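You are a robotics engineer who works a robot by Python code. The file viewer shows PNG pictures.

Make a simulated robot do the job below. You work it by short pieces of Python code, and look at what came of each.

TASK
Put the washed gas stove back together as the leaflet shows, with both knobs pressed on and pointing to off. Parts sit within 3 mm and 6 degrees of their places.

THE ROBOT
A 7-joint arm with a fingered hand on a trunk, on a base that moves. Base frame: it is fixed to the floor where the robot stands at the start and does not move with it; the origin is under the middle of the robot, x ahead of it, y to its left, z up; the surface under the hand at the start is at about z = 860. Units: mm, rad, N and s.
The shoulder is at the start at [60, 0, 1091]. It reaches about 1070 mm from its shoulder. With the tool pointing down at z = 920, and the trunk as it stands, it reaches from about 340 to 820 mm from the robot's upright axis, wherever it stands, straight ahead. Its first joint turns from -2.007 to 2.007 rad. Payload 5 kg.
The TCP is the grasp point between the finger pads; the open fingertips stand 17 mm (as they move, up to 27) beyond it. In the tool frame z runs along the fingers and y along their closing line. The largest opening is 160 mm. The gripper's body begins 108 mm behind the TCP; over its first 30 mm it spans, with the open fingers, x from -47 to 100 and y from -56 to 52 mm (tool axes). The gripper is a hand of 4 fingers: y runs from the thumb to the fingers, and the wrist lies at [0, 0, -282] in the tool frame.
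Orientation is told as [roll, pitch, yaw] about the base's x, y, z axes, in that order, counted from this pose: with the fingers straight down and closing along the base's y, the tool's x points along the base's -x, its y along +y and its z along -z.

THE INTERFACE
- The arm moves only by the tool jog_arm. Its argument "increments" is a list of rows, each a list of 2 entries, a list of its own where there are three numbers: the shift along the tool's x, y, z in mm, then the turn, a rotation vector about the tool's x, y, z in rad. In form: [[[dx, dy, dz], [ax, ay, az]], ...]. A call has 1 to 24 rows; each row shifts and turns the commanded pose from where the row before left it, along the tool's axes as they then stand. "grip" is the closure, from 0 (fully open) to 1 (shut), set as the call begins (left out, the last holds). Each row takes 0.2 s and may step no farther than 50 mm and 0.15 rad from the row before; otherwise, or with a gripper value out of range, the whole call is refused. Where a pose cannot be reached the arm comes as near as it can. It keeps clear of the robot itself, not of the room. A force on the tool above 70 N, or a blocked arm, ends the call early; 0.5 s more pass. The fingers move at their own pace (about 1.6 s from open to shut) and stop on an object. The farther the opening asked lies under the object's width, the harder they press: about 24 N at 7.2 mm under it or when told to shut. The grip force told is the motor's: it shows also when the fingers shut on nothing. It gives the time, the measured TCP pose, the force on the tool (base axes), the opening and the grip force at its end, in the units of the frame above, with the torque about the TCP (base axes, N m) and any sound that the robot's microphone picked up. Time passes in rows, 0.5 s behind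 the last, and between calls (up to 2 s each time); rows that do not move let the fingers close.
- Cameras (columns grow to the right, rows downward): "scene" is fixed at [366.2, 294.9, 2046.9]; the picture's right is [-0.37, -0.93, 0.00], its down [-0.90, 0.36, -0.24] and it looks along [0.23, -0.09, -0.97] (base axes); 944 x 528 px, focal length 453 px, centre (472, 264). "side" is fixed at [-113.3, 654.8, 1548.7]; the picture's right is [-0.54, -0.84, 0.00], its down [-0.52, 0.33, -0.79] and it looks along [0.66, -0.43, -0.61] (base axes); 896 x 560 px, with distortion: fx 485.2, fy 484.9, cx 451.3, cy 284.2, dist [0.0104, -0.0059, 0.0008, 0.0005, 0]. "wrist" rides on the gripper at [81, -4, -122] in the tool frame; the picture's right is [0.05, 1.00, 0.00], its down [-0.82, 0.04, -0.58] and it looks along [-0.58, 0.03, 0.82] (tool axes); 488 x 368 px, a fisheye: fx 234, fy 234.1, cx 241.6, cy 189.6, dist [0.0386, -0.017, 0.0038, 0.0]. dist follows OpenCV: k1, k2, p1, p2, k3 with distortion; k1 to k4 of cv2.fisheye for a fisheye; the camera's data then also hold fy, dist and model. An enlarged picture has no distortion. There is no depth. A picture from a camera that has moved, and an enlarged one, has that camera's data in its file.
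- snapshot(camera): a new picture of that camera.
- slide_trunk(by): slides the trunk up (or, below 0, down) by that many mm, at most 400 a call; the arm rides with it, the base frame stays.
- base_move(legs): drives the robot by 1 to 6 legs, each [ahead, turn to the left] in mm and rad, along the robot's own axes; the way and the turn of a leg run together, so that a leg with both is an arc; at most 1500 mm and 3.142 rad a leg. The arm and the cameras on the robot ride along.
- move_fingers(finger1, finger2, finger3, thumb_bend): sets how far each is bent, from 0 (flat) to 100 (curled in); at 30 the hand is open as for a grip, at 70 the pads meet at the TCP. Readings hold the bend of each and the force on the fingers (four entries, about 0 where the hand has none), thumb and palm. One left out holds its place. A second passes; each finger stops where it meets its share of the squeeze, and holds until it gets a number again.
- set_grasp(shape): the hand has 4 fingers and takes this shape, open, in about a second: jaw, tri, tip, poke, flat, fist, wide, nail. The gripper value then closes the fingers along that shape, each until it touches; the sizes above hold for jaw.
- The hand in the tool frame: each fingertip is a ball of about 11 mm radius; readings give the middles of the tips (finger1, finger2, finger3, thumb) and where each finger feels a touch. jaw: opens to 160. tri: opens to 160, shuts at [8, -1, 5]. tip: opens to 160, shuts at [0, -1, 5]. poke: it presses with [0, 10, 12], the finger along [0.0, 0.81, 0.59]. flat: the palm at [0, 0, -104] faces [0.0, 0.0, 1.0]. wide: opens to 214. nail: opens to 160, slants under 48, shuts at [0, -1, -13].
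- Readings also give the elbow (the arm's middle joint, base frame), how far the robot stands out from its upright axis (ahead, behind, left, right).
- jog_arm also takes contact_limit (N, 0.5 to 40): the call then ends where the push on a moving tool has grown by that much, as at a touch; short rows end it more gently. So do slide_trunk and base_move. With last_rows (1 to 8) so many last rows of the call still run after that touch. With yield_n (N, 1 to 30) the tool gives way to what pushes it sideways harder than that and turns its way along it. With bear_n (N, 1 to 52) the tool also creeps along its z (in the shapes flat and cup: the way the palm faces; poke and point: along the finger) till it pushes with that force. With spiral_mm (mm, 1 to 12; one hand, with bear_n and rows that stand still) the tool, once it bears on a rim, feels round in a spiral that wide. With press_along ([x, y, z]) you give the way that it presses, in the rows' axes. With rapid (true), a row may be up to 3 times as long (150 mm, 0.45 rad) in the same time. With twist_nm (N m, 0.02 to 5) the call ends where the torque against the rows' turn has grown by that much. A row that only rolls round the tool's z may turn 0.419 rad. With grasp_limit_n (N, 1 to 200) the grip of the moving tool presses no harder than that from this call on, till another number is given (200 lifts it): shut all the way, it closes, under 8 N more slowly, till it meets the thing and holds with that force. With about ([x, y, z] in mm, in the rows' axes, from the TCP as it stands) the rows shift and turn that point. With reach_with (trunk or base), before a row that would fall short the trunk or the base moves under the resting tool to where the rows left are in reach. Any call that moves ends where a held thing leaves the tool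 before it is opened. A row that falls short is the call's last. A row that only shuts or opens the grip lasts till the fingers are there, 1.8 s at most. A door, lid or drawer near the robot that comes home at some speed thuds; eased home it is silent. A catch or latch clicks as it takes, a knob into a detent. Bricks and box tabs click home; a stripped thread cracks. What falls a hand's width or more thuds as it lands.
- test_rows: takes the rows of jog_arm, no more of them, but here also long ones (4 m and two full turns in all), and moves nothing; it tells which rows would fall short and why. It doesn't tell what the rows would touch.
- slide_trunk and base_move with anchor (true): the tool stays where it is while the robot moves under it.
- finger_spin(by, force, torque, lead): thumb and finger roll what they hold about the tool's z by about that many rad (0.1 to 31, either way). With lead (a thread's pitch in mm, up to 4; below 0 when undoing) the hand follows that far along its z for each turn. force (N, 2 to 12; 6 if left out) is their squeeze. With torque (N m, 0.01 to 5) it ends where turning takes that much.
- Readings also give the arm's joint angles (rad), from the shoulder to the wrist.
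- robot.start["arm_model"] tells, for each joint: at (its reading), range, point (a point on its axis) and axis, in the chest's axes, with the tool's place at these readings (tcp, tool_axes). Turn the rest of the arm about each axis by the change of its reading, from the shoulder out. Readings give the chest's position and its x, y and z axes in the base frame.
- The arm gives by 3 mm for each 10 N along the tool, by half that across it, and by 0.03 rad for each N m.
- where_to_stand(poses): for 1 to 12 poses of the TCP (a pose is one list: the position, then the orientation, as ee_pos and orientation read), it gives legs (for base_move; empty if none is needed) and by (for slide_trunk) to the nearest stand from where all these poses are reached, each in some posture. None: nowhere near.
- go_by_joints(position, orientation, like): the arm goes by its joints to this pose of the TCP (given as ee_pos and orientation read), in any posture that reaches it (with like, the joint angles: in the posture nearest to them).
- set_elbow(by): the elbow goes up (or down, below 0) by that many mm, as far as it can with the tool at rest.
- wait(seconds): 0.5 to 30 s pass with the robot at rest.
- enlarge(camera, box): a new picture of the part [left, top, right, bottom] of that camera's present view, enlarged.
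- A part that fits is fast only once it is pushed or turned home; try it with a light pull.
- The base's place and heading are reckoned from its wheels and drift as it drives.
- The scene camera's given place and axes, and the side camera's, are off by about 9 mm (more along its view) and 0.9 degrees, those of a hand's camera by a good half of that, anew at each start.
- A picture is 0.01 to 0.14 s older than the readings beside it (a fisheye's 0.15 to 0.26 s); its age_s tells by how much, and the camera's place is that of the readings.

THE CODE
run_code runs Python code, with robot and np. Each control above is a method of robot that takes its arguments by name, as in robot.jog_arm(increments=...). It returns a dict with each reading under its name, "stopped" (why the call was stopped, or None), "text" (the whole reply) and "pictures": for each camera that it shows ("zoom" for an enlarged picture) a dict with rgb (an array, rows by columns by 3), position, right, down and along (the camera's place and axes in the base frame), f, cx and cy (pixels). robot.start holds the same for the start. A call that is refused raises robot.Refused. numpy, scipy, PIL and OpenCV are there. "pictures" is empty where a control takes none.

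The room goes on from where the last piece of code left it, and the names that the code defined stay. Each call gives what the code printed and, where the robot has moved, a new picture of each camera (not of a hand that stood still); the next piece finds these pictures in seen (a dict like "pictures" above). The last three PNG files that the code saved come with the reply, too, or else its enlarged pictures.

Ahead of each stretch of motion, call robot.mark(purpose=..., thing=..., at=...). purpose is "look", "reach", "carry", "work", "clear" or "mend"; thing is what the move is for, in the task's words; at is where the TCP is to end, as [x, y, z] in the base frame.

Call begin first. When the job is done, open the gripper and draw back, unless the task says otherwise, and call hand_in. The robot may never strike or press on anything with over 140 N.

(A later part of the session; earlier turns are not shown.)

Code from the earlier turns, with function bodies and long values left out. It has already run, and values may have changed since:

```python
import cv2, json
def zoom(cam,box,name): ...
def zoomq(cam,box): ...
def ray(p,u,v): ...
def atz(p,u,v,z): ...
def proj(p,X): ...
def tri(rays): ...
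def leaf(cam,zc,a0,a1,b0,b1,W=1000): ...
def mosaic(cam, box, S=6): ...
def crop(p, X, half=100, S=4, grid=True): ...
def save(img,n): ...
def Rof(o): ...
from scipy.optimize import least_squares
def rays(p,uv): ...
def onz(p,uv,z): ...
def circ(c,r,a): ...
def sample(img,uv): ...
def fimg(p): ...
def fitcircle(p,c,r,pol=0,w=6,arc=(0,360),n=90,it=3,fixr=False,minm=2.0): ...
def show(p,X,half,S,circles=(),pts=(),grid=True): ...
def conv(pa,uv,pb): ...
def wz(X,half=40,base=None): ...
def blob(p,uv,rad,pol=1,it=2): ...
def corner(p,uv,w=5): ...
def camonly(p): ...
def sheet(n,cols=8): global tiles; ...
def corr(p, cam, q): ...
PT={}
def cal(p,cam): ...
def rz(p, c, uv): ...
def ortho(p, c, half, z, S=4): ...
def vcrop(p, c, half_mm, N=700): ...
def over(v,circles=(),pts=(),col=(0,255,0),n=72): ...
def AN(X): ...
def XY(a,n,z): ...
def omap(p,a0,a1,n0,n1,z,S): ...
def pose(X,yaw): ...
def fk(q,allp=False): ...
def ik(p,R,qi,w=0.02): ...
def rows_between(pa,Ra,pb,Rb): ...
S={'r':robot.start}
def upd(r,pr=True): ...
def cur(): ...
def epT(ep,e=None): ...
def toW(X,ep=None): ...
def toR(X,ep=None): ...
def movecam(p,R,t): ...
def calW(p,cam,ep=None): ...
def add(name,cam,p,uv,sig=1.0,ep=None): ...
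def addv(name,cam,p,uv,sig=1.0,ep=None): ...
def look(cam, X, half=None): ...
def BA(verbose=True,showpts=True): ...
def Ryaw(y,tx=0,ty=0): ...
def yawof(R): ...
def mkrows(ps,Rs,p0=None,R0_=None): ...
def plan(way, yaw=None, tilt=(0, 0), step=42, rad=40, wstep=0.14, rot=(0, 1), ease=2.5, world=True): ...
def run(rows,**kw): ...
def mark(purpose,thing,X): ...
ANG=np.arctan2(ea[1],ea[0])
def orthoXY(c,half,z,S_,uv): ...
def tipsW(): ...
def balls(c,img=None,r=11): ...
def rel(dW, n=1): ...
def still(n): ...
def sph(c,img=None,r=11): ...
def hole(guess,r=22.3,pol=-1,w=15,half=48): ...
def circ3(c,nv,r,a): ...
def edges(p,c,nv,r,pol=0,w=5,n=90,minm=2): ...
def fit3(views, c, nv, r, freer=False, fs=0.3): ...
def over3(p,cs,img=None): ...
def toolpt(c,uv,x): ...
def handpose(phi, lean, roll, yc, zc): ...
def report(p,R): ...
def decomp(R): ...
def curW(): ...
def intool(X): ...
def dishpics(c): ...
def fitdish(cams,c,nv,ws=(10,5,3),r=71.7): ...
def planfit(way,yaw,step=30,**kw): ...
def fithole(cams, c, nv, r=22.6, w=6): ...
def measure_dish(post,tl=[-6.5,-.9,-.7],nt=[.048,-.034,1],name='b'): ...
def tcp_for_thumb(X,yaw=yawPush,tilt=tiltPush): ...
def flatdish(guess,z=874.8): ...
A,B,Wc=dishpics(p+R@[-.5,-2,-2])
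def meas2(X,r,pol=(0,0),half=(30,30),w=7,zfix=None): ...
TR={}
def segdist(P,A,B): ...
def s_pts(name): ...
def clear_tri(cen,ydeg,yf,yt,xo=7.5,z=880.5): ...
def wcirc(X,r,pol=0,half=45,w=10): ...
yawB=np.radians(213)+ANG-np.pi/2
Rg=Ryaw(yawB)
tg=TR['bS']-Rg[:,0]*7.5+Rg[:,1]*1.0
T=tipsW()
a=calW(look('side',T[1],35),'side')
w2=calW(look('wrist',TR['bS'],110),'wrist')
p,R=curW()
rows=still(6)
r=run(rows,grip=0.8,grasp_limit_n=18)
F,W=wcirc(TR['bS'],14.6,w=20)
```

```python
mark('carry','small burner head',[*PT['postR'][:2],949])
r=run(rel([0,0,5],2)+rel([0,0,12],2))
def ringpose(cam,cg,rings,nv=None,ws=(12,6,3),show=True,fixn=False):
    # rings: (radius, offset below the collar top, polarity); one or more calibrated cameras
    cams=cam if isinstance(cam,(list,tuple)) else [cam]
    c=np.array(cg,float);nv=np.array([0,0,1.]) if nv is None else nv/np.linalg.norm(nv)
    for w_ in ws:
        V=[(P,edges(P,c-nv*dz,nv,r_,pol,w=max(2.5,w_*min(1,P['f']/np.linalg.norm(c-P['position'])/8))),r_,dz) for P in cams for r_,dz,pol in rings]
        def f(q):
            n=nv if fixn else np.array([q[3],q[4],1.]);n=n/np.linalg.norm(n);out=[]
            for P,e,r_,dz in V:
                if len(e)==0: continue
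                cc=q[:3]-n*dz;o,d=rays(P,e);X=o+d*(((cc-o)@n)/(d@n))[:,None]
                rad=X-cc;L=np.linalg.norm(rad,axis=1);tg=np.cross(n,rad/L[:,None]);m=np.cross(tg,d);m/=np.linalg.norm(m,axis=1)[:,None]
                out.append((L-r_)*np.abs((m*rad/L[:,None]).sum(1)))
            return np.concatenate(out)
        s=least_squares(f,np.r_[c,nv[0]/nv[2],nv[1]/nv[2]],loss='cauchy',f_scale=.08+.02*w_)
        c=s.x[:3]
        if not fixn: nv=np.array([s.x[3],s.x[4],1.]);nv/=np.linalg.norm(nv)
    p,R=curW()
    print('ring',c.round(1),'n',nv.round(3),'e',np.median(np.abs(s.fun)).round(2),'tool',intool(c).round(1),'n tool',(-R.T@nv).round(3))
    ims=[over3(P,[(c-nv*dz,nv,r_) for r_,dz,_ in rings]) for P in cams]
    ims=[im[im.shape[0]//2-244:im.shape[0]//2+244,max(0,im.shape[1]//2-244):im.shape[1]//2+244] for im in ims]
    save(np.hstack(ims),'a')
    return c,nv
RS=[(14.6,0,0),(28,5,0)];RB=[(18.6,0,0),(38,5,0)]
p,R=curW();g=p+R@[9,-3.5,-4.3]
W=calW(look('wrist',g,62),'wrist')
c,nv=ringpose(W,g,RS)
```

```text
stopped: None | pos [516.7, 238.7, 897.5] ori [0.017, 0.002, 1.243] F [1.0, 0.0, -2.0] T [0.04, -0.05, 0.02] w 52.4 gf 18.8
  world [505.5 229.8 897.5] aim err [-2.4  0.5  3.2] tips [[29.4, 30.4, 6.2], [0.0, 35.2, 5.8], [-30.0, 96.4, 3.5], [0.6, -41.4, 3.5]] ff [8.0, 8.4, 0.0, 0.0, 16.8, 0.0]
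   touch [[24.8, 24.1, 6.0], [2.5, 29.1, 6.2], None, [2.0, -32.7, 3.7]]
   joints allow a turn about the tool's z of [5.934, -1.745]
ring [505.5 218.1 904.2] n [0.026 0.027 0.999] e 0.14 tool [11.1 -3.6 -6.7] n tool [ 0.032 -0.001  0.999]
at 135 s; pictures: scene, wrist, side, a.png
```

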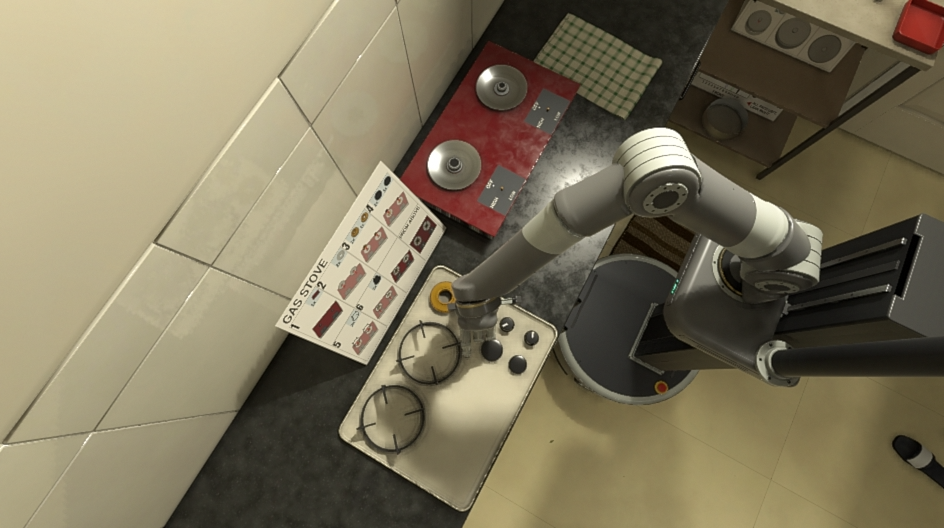

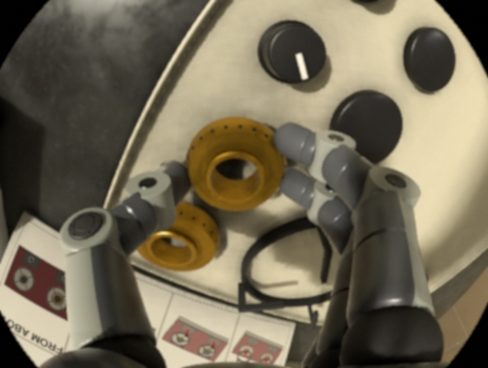

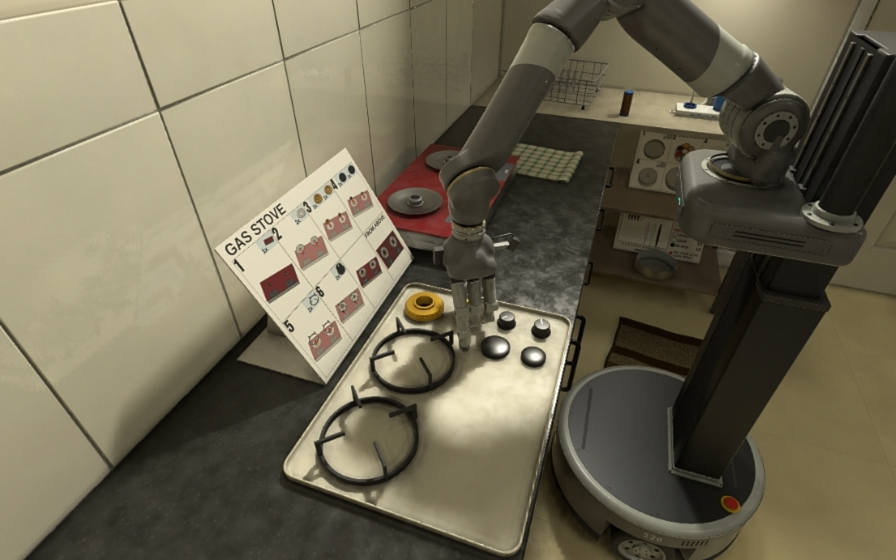

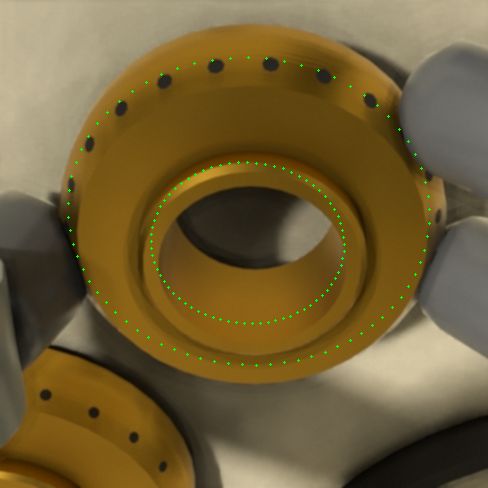

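```python
p,R=curW()
Xg=p+R@np.array([8,-3.5,-4.5])
zw=look('wrist',Xg,62); W=calW(zw,'wrist')
zs=look('side',Xg,30); Sd=calW(zs,'side')
zc=look('scene',Xg,25); Sc=calW(zc,'scene')
nv=-R[:,2]
ims=[over3(c,[(Xg,nv,14.6),(Xg,nv,18),(Xg-5*nv,nv,28),(Xg-23*nv,nv,32)]) for c in (W,Sd,Sc)]
for i,im in enumerate(ims): save(im,'a%d'%i); print(im.shape)
```

```text
(488, 488, 3)
(563, 896, 3)
(528, 944, 3)
at 135 s; pictures: a0.png, a1.png, a2.png
```

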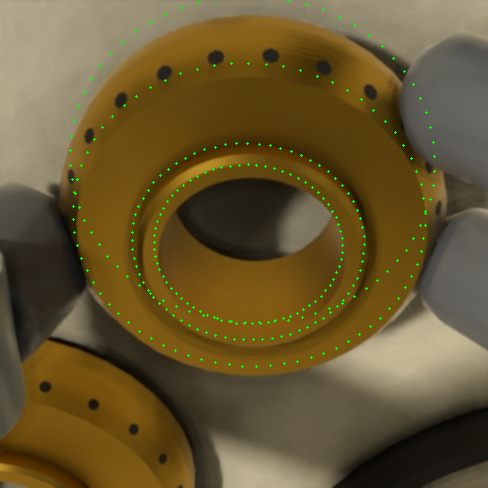

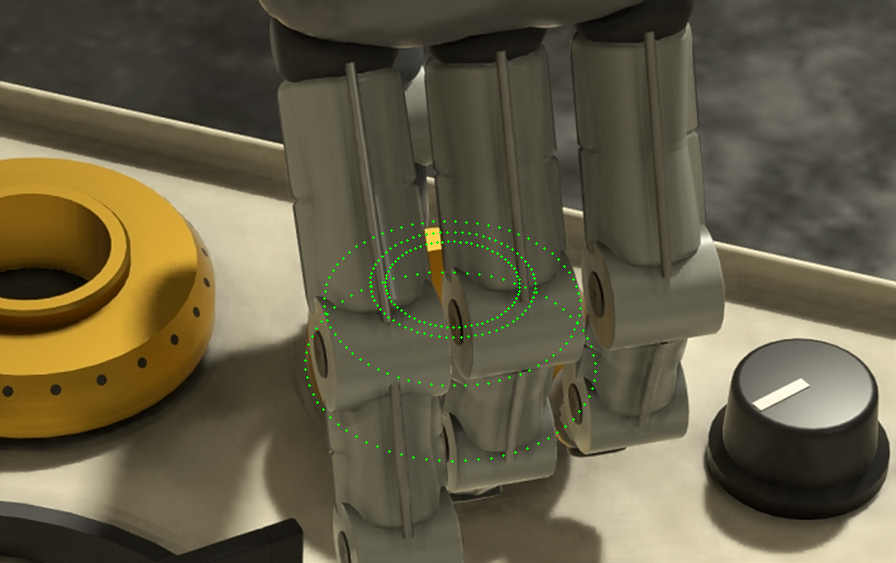

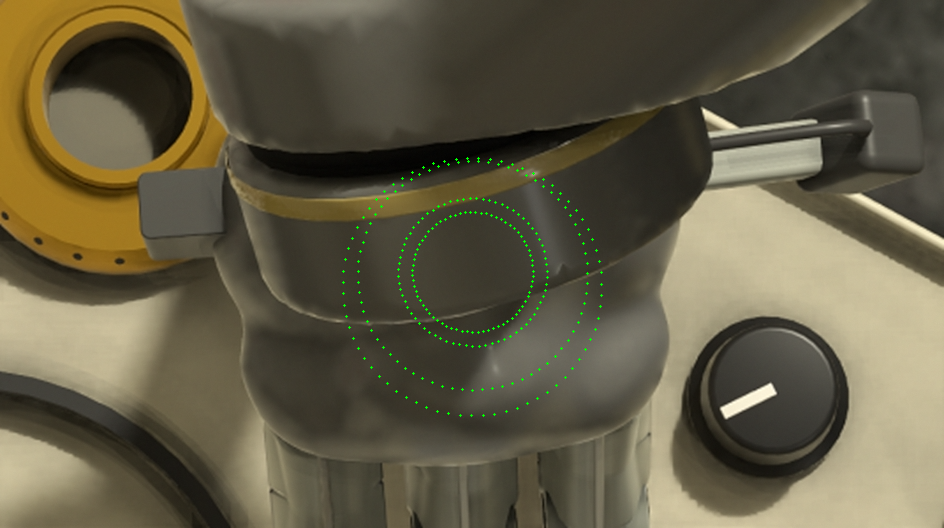

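```python
Xg=p+R@np.array([6.6,-3,-4.8])
c,nv2=ringpose(W,Xg,[(14.6,0,0),(18,0,0)],nv=-R[:,2],ws=(5,3),fixn=True)
im=over3(W,[(c,nv2,14.6),(c,nv2,18),(c-23*nv2,nv2,14.6),(c-23*nv2,nv2,32),(c-5*nv2,nv2,28)])
im=cv2.resize(im,None,fx=2,fy=2,interpolation=cv2.INTER_CUBIC); save(im,'a')
im=W['rgb'].astype(float); im=np.clip((im/255)**0.7*300,0,255).astype(np.uint8); save(cv2.resize(im,None,fx=2,fy=2,interpolation=cv2.INTER_CUBIC),'b')
```

```text
ring [506.4 223.2 901.2] n [ 0.017 -0.003  1.   ] e 0.11 tool [ 6.  -2.8 -3.7] n tool [-0.  0.  1.]
at 135 s; pictures: a.png, b.png
```

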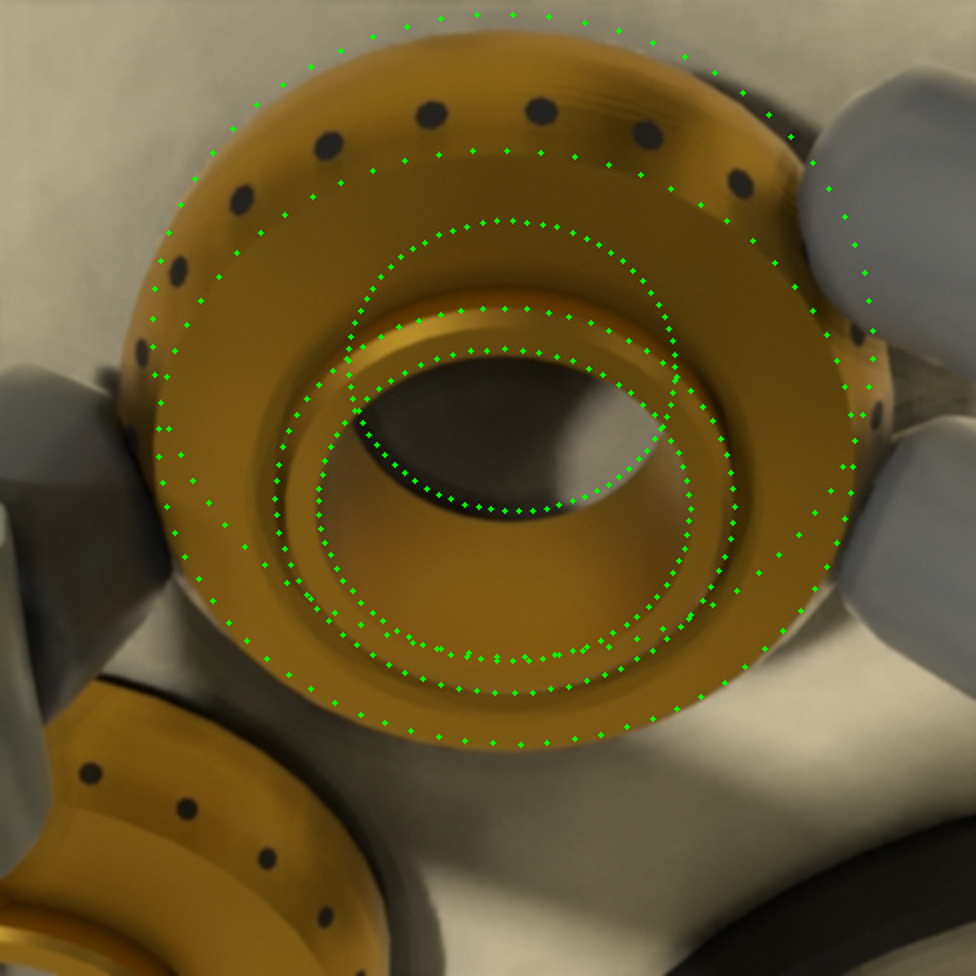

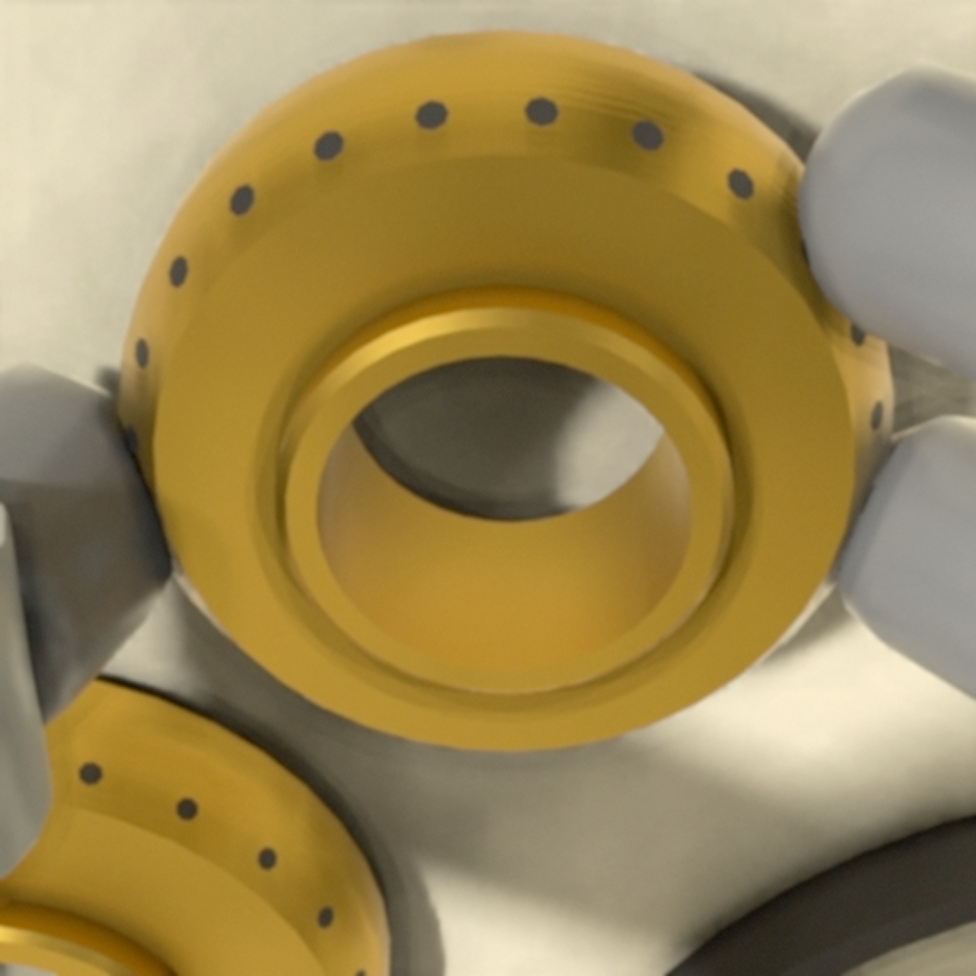

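```python
X=np.array(PT['postR'])
save(look('side',X,45)['rgb'],'a'); save(look('scene',X,60)['rgb'],'b'); save(robot.snapshot(camera='side')['pictures']['side']['rgb'],'c')
```

```text
at 135 s; pictures: a.png, b.png, c.png
```

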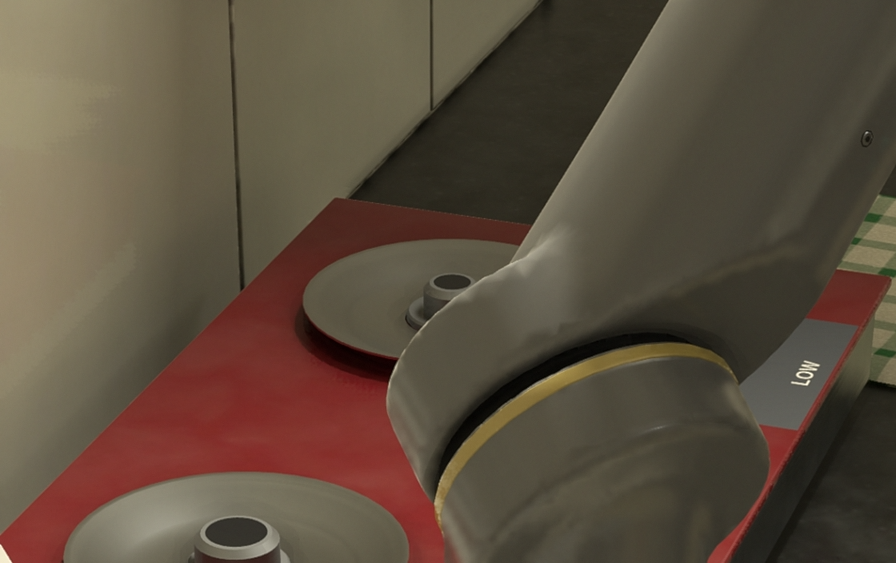

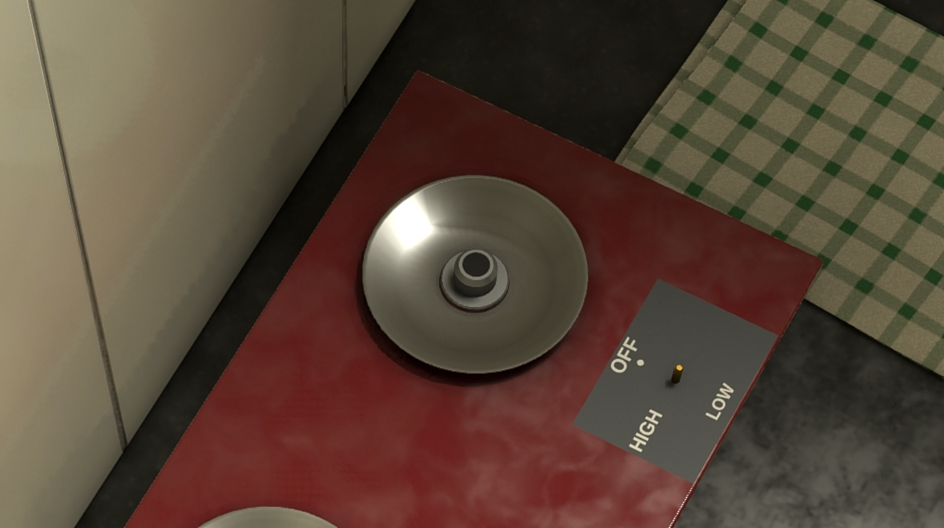

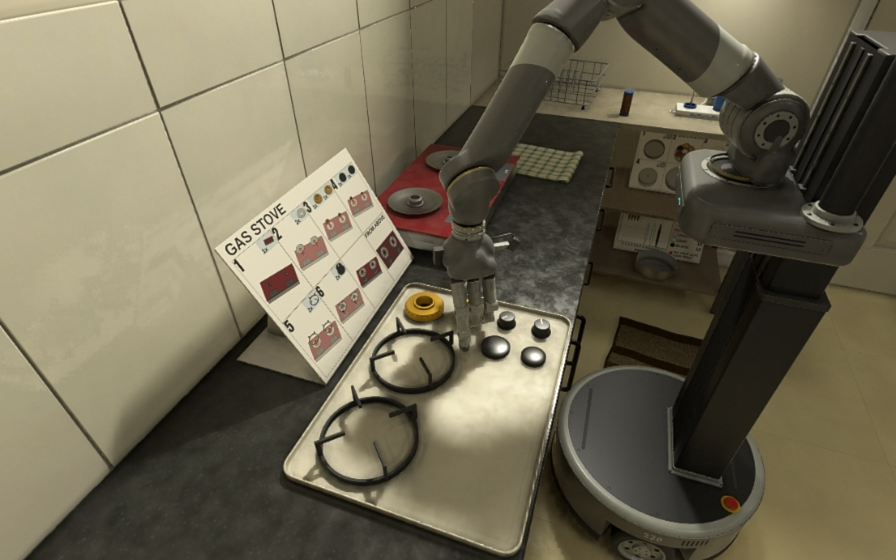

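```python
p,R=curW(); hb=np.array([6.8,-2.8,-4.3]); yw=-0.93
Rg=Ryaw(yw); post=np.array(PT['postR'])
goal=post+[0,0,7+23]-Rg@hb
print(goal, AN(p), AN(goal))
rows=planfit([p+[0,0,105],np.r_[goal[:2],1005],goal],yw,step=36,rad=70,rot=(.08,.93),ease=3.5)
t=robot.test_rows(increments=rows); print(t['text'][:600])
```

```text
[1072.34627522  -84.12667196  972.48975916] [138.56873242 537.66246456] [738.80426446 781.77496106]
rows 24 step 36.0
every row is in reach
fingertips at the last pose, as now bent (base frame): [[1087.0, -40.0, 966.0], [1110.0, -61.0, 966.0], [1176.0, -50.0, 968.0], [1047.0, -107.0, 968.0]]
at 135 s; pictures: scene, wrist, side
```

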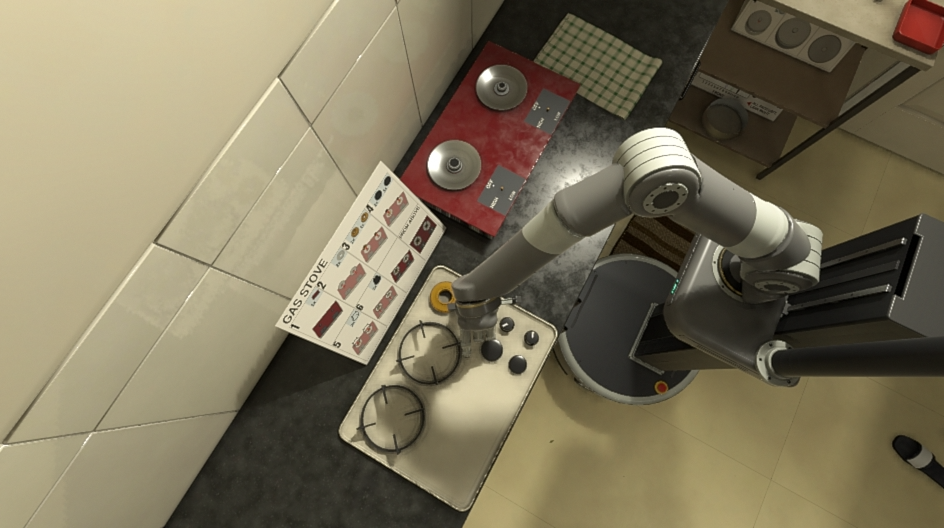

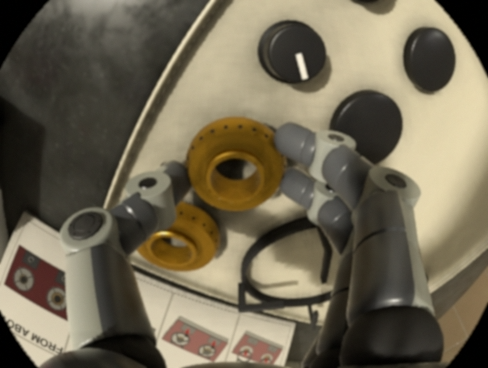

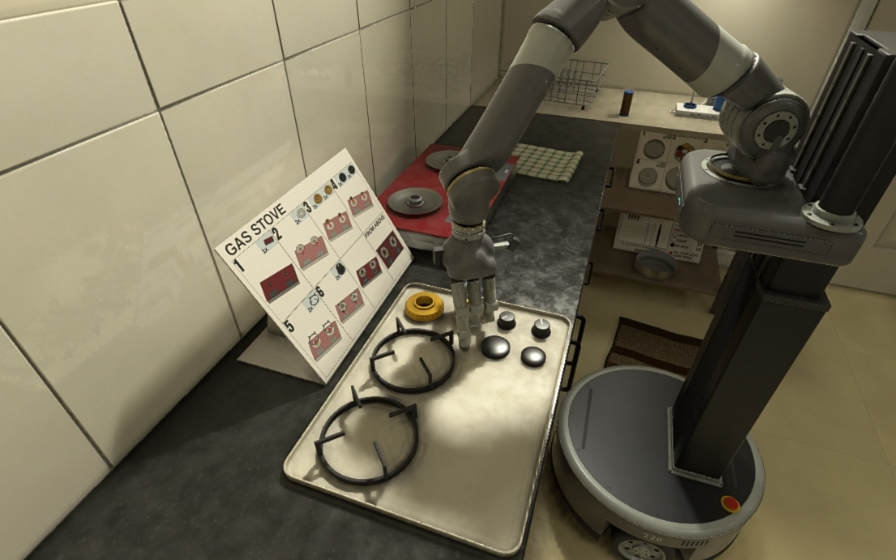

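```python
rows=planfit([p+[0,0,105],np.r_[goal[:2],1005],goal],yw,step=36,rad=70,rot=(.08,.93),ease=3.5)
mark('carry','small burner head',goal-[0,0,22])
r=run(rows)
p,R=curW()
Xg=p+R@hb
W=calW(look('wrist',Xg,62),'wrist');Sd=calW(look('side',Xg-[0,0,15],22),'side');Sc=calW(look('scene',Xg,25),'scene')
nv=-R[:,2]
ims=[over3(c,[(Xg,nv,14.6),(Xg,nv,18),(Xg-5*nv,nv,28),(Xg-23*nv,nv,32),(post,[0,0,1],11)]) for c in (W,Sd,Sc)]
for i,im in enumerate(ims): save(im,'a%d'%i)
```

```text
rows 24 step 36.0
stopped: None | pos [1080.3, -81.4, 971.7] ori [0.0, -0.002, -0.94] F [-0.4, -0.2, -1.9] T [0.02, -0.03, 0.02] w 52.4 gf 17.9
  world [1072.7  -83.8  971.7] aim err [ 0.4  0.3 -0.8] tips [[29.4, 30.4, 6.2], [0.0, 35.2, 5.8], [-30.3, 94.8, 5.0], [0.6, -41.4, 3.5]] ff [8.0, 9.0, 0.0, 0.0, 16.9, 0.1]
   touch [[25.2, 24.8, 6.0], [1.8, 29.0, 5.9], None, [2.4, -32.1, 3.5]]
   joints allow a turn about the tool's z of [4.014, -2.269]
at 140 s; pictures: scene, wrist, side, a0.png, a1.png, a2.png
```

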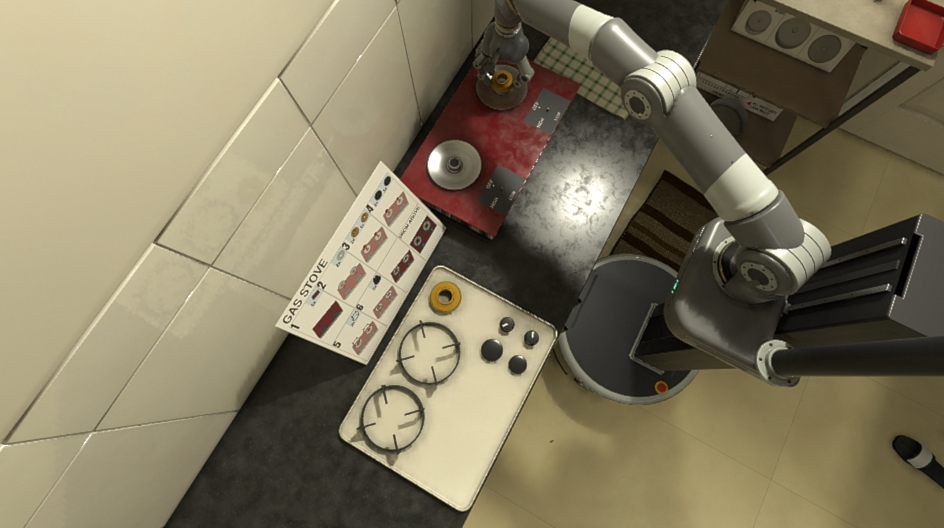

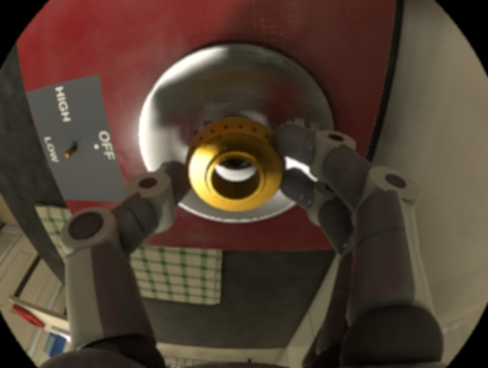

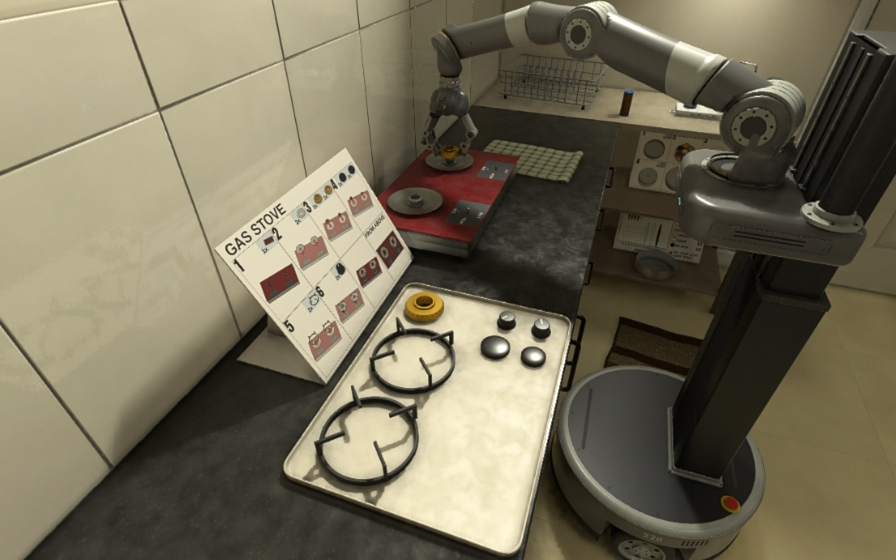

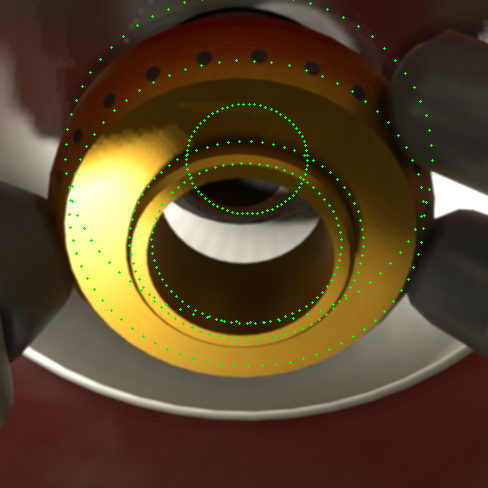

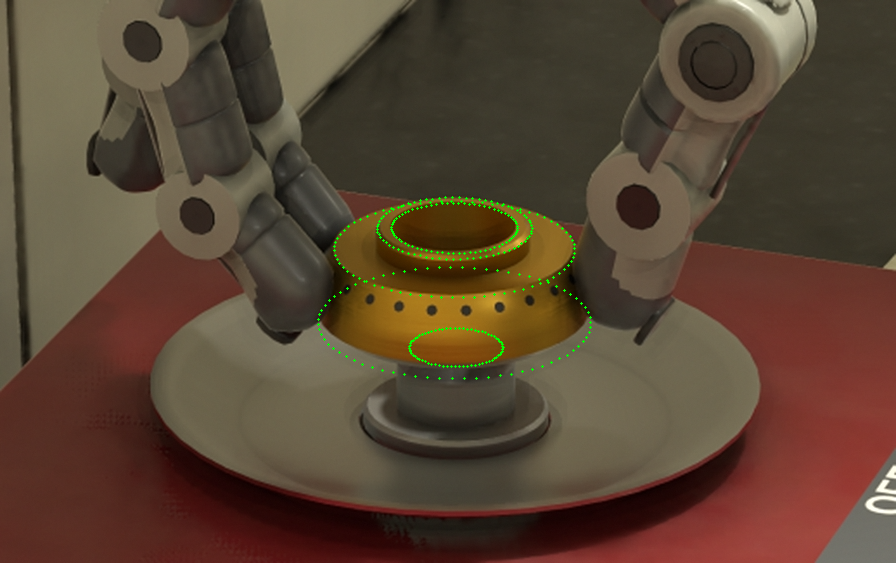

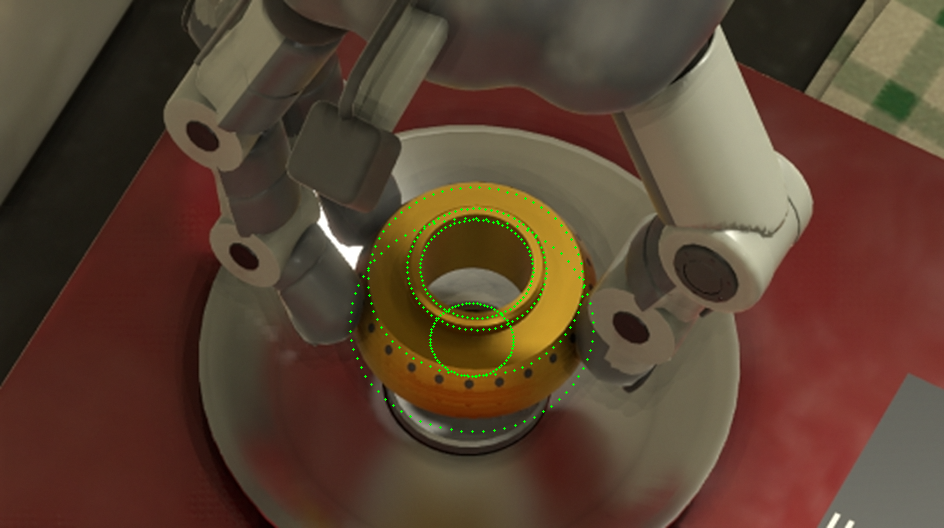

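```python
c,nv2=ringpose((Sd,Sc),p+R@[6.0,-3.2,-4.3],[(14.6,0,0),(28,5,0)],nv=-R[:,2],ws=(6,3))
print('side+scene',c-post)
c3,nv3=ringpose((W,Sd,Sc),p+R@[5.8,-3.5,-4.3],[(14.6,0,0),(28,5,0)],nv=-R[:,2],ws=(5,3))
print('all',c3-post, c3-23*nv3-post)
# wrist: post's dark disc against prediction
im=over3(W,[(c3,nv3,14.6),(c3-5*nv3,nv3,28),(post,[0,0,1],11),(post,[0,0,1],8.8),(post-[0,0,15.5],[0,0,1],21.8)])
im=np.clip((im/255)**0.6*270,0,255).astype(np.uint8);save(cv2.resize(im,None,fx=2,fy=2),'b')
```

```text
ring [1068.1  -80.8  975.7] n [0.006 0.006 1.   ] e 0.04 tool [ 5.2 -1.9 -4. ] n tool [ 0.001 -0.008  1.   ]
side+scene [ 2.05746646 -0.44607958 28.9427737 ]
ring [1067.6  -80.9  975.9] n [0.001 0.    1.   ] e 0.1 tool [ 5.4 -2.4 -4.2] n tool [ 0.002 -0.001  1.   ]
all [ 1.53719238 -0.59869607 29.08263213] [ 1.50912185 -0.60667672  6.08265064]
at 140 s; pictures: a.png, b.png
```

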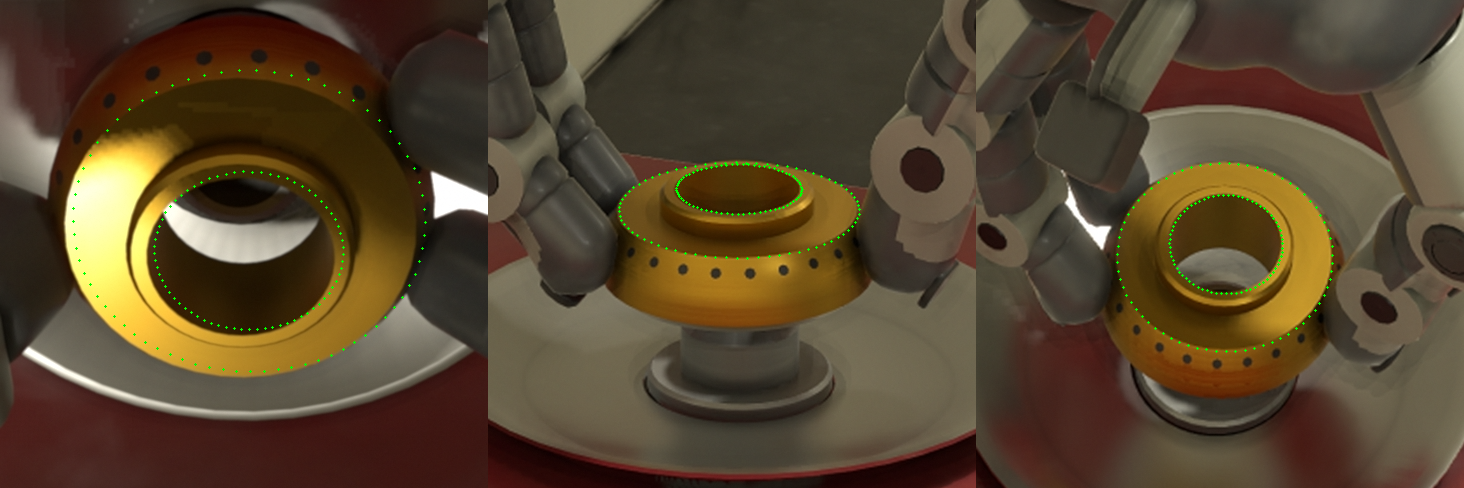

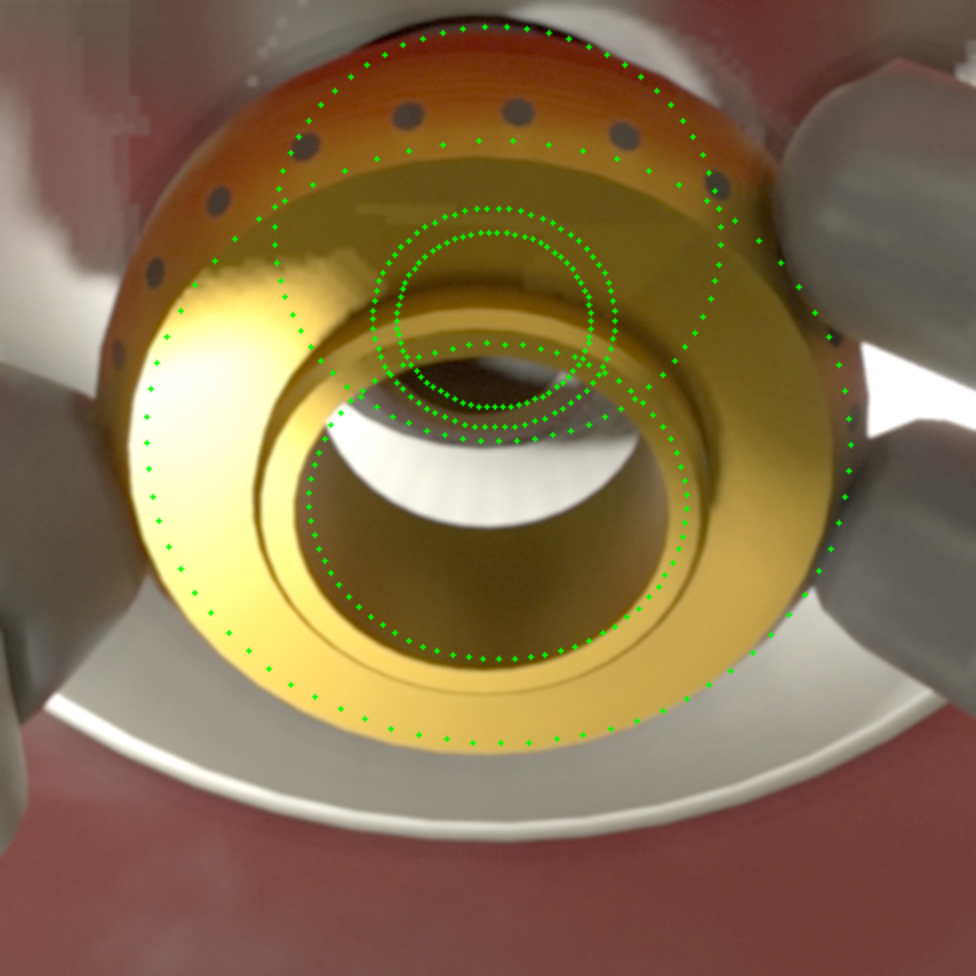

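```python
def seq(ds):
    p,R=cur(); rows=[];tot=np.zeros(3)
    for dW in ds:
        d=epT(S['ep'])[0].T@np.array(dW,float);tot+=d
        rows.append([[float(x) for x in R.T@d],[0.,0.,0.]])
    S['aim']=(p+tot,R);S['nyaw']=S['yaw'];return rows
rows=seq([[-1.0,.3,-2],[-.6,.2,-3]]+[[0,0,-3]]*5+[[0,0,-2]]*3)
r=run(rows,contact_limit=6)
p,R=curW()
def burnpics(Xg,hw=62):
    return calW(look('wrist',Xg,hw),'wrist'),calW(look('side',Xg-[0,0,8],22),'side'),calW(look('scene',Xg,25),'scene')
W,Sd,Sc=burnpics(p+R@[5.2,-2,-4])
c,nv2=ringpose((Sd,Sc),p+R@[5.2,-2,-4],[(14.6,0,0),(28,5,0)],nv=-R[:,2],ws=(6,3));print(c-post)
save(Sd['rgb'],'b');save(W['rgb'],'c')
```

```text
stopped: stopped in row 10: the force on the tool changed by as much as was asked; the commanded pose now lies on the row's line, as far along as the tool got | pos [1081.3, -80.8, 951.6] ori [0.002, -0.002, -0.94] F [-0.8, 0.1, 0.2] T [0.06, -0.03, -0.02] w 52.5 gf 18.2
  world [1073.7  -83.2  951.6] aim err [2.6 0.1 5.9] tips [[30.3, 28.8, 6.1], [0.0, 35.2, 5.8], [-30.3, 94.8, 5.0], [0.6, -41.4, 3.5]] ff [9.1, 9.2, 0.0, 0.1, 18.5, 0.0]
   touch [[25.1, 23.9, 6.4], [2.2, 28.2, 5.7], None, [2.3, -31.2, 3.7]]
   joints allow a turn about the tool's z of [4.014, -2.443]
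   stopped in row 10 the force on the tool changed by as much as was asked; the commanded pose now lies on the row's line, as far along as the tool got
ring [1069.2  -81.2  954.5] n [-0.003  0.001  1.   ] e 0.07 tool [ 4.3 -2.5 -2.9] n tool [-0. -0.  1.]
[ 3.13089011 -0.89586131  7.73190771]
at 143 s; pictures: scene, wrist, side, a.png, b.png, c.png
```

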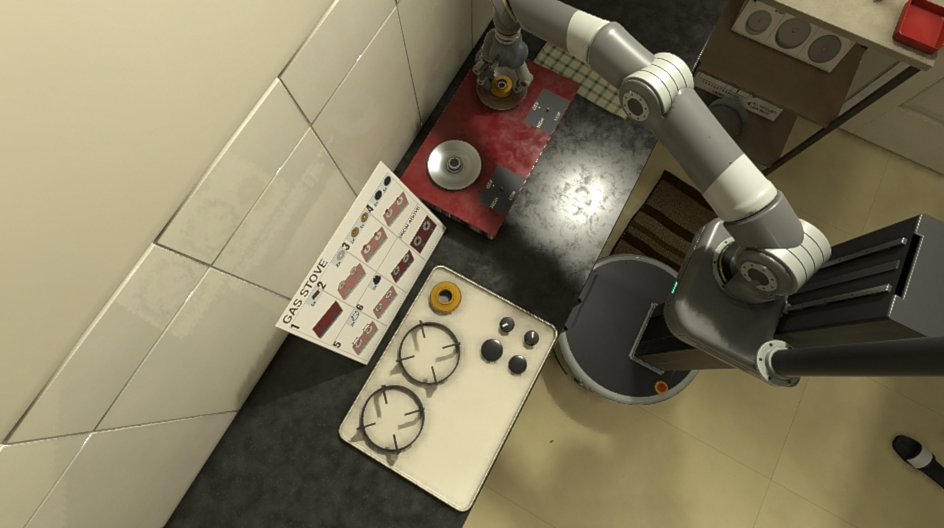

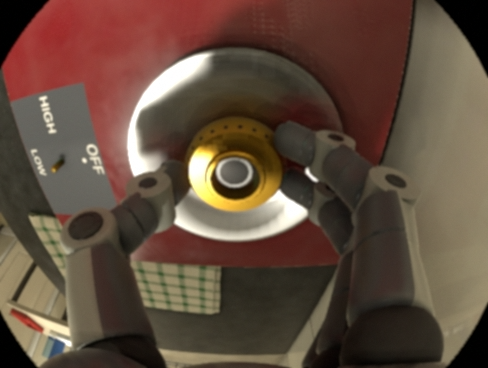

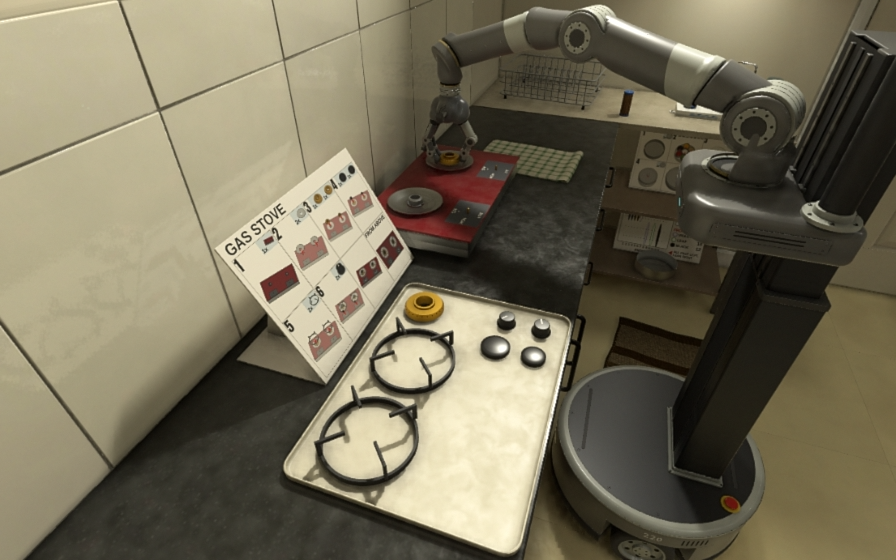

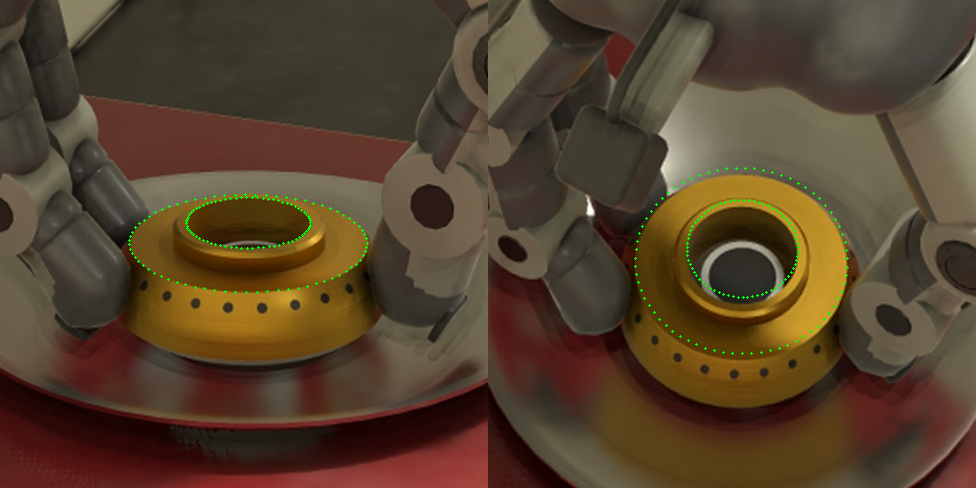

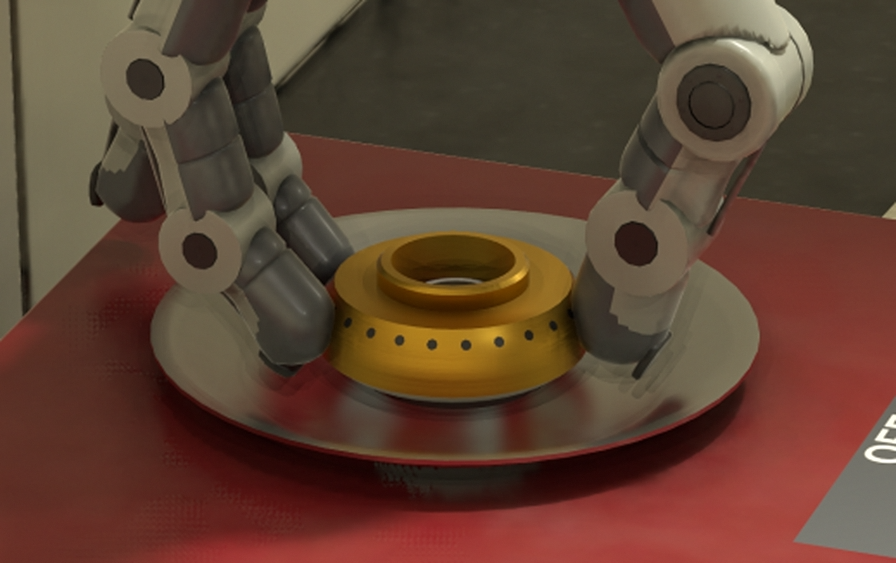

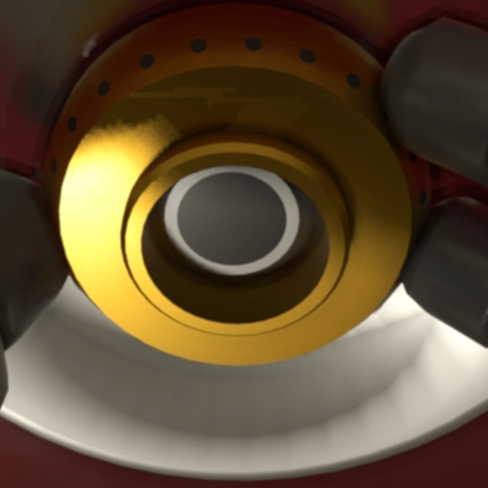

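```python
c,nv2=ringpose((Sd,Sc),post+[0,0,9],[(14.6,0,0),(28,5,0)],nv=np.array([0,0,1.]),ws=(4,3));print(c-post)
```

```text
ring [1066.8  -80.   955.6] n [ 0.002 -0.     1.   ] e 0.04 tool [ 6.8 -3.6 -4. ] n tool [ 0.003 -0.003  1.   ]
[0.73627514 0.39763653 8.82654695]
at 143 s; pictures: a.png
```

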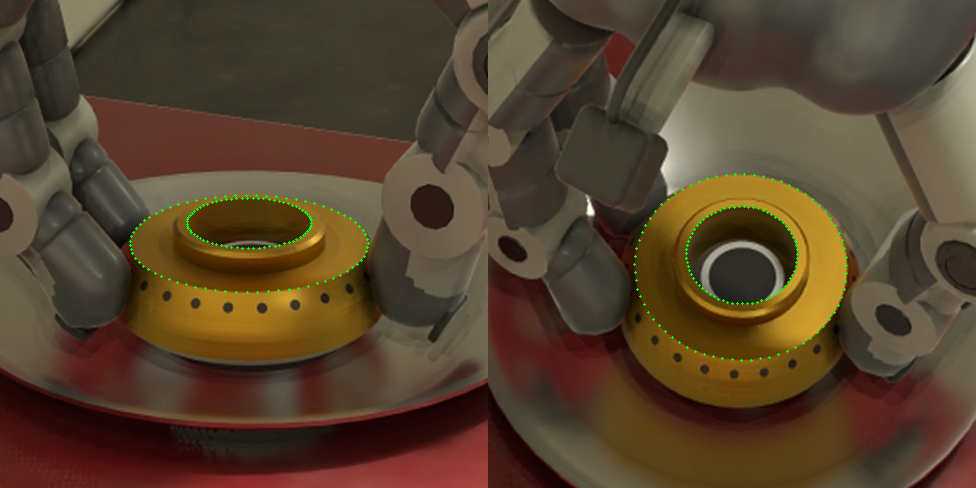

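```python
BS=c.copy()
print({k:np.round(v,1) for k,v in TR.items()})
Xb=np.array(TR['bB'])
Sd=calW(look('side',Xb,30),'side');Sc=calW(look('scene',Xb,22),'scene')
cb,nb=ringpose((Sd,Sc),Xb,RB,nv=np.array([0,0,1.]),ws=(5,3),fixn=True);print(cb,AN(cb))
for yd in (195,205,215,225,235): print(yd,clear_tri(cb,yd,57,59))
X=XY(120,420,875)
A=calW(look('side',X,55),'side');B=calW(look('scene',X,42),'scene');save(A['rgb'],'b');save(B['rgb'],'c')
```

```text
Traceback (most recent call last):
  File "code105", line 2, in <module>
    print({k:np.round(v,1) for k,v in TR.items()})
             ~~~~~~~~^^^^^
TypeError: unsupported operand type(s) for *: 'dict' and 'float'
at 143 s; pictures: none, as the robot has not moved
```

```python
print(list(TR))
Xb=np.array(TR['bB'])
Sd=calW(look('side',Xb,30),'side');Sc=calW(look('scene',Xb,22),'scene')
cb,nb=ringpose((Sd,Sc),Xb,RB,nv=np.array([0,0,1.]),ws=(5,3),fixn=True);print(cb,AN(cb))
for yd in (195,205,215,225,235): print(yd,clear_tri(cb,yd,57,59))
X=XY(120,420,875)
A=calW(look('side',X,55),'side');B=calW(look('scene',X,42),'scene');save(A['rgb'],'b');save(B['rgb'],'c')
```

```text
['bB', 'bBa', 'bS', 'bSa']
ring [582.4 284.7 886.7] n [0. 0. 1.] e 0.06 tool [ 589.1 -173.1   63.4] n tool [ 0.002 -0.002  1.   ]
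[582.36495918 284.71600094 886.66834309] [144.07642031 632.02383815]
195 {'park': np.float64(-5.316056512736903), 'f1': ('s1', np.float64(8.4)), 'f2': ('s1', np.float64(4.9)), 'th': ('wallR', np.float64(-1.1))}
205 {'park': np.float64(-6.486777899616872), 'f1': ('s1', np.float64(15.9)), 'f2': ('s1', np.float64(4.6)), 'th': ('wallR', np.float64(3.6))}
215 {'park': np.float64(10.947300491074838), 'f1': ('s1', np.float64(24.9)), 'f2': ('s1', np.float64(7.1)), 'th': ('wallR', np.float64(9.9))}
225 {'park': np.float64(2.898202430671134), 'f1': ('s1', np.float64(35.0)), 'f2': ('s1', np.float64(12.0)), 'th': ('wallB', np.float64(6.0))}
235 {'park': np.float64(-0.5521806244875513), 'f1': ('s1', np.float64(45.6)), 'f2': ('s1', np.float64(19.0)), 'th': ('wallB', np.float64(0.3))}
at 143 s; pictures: a.png, b.png, c.png
```

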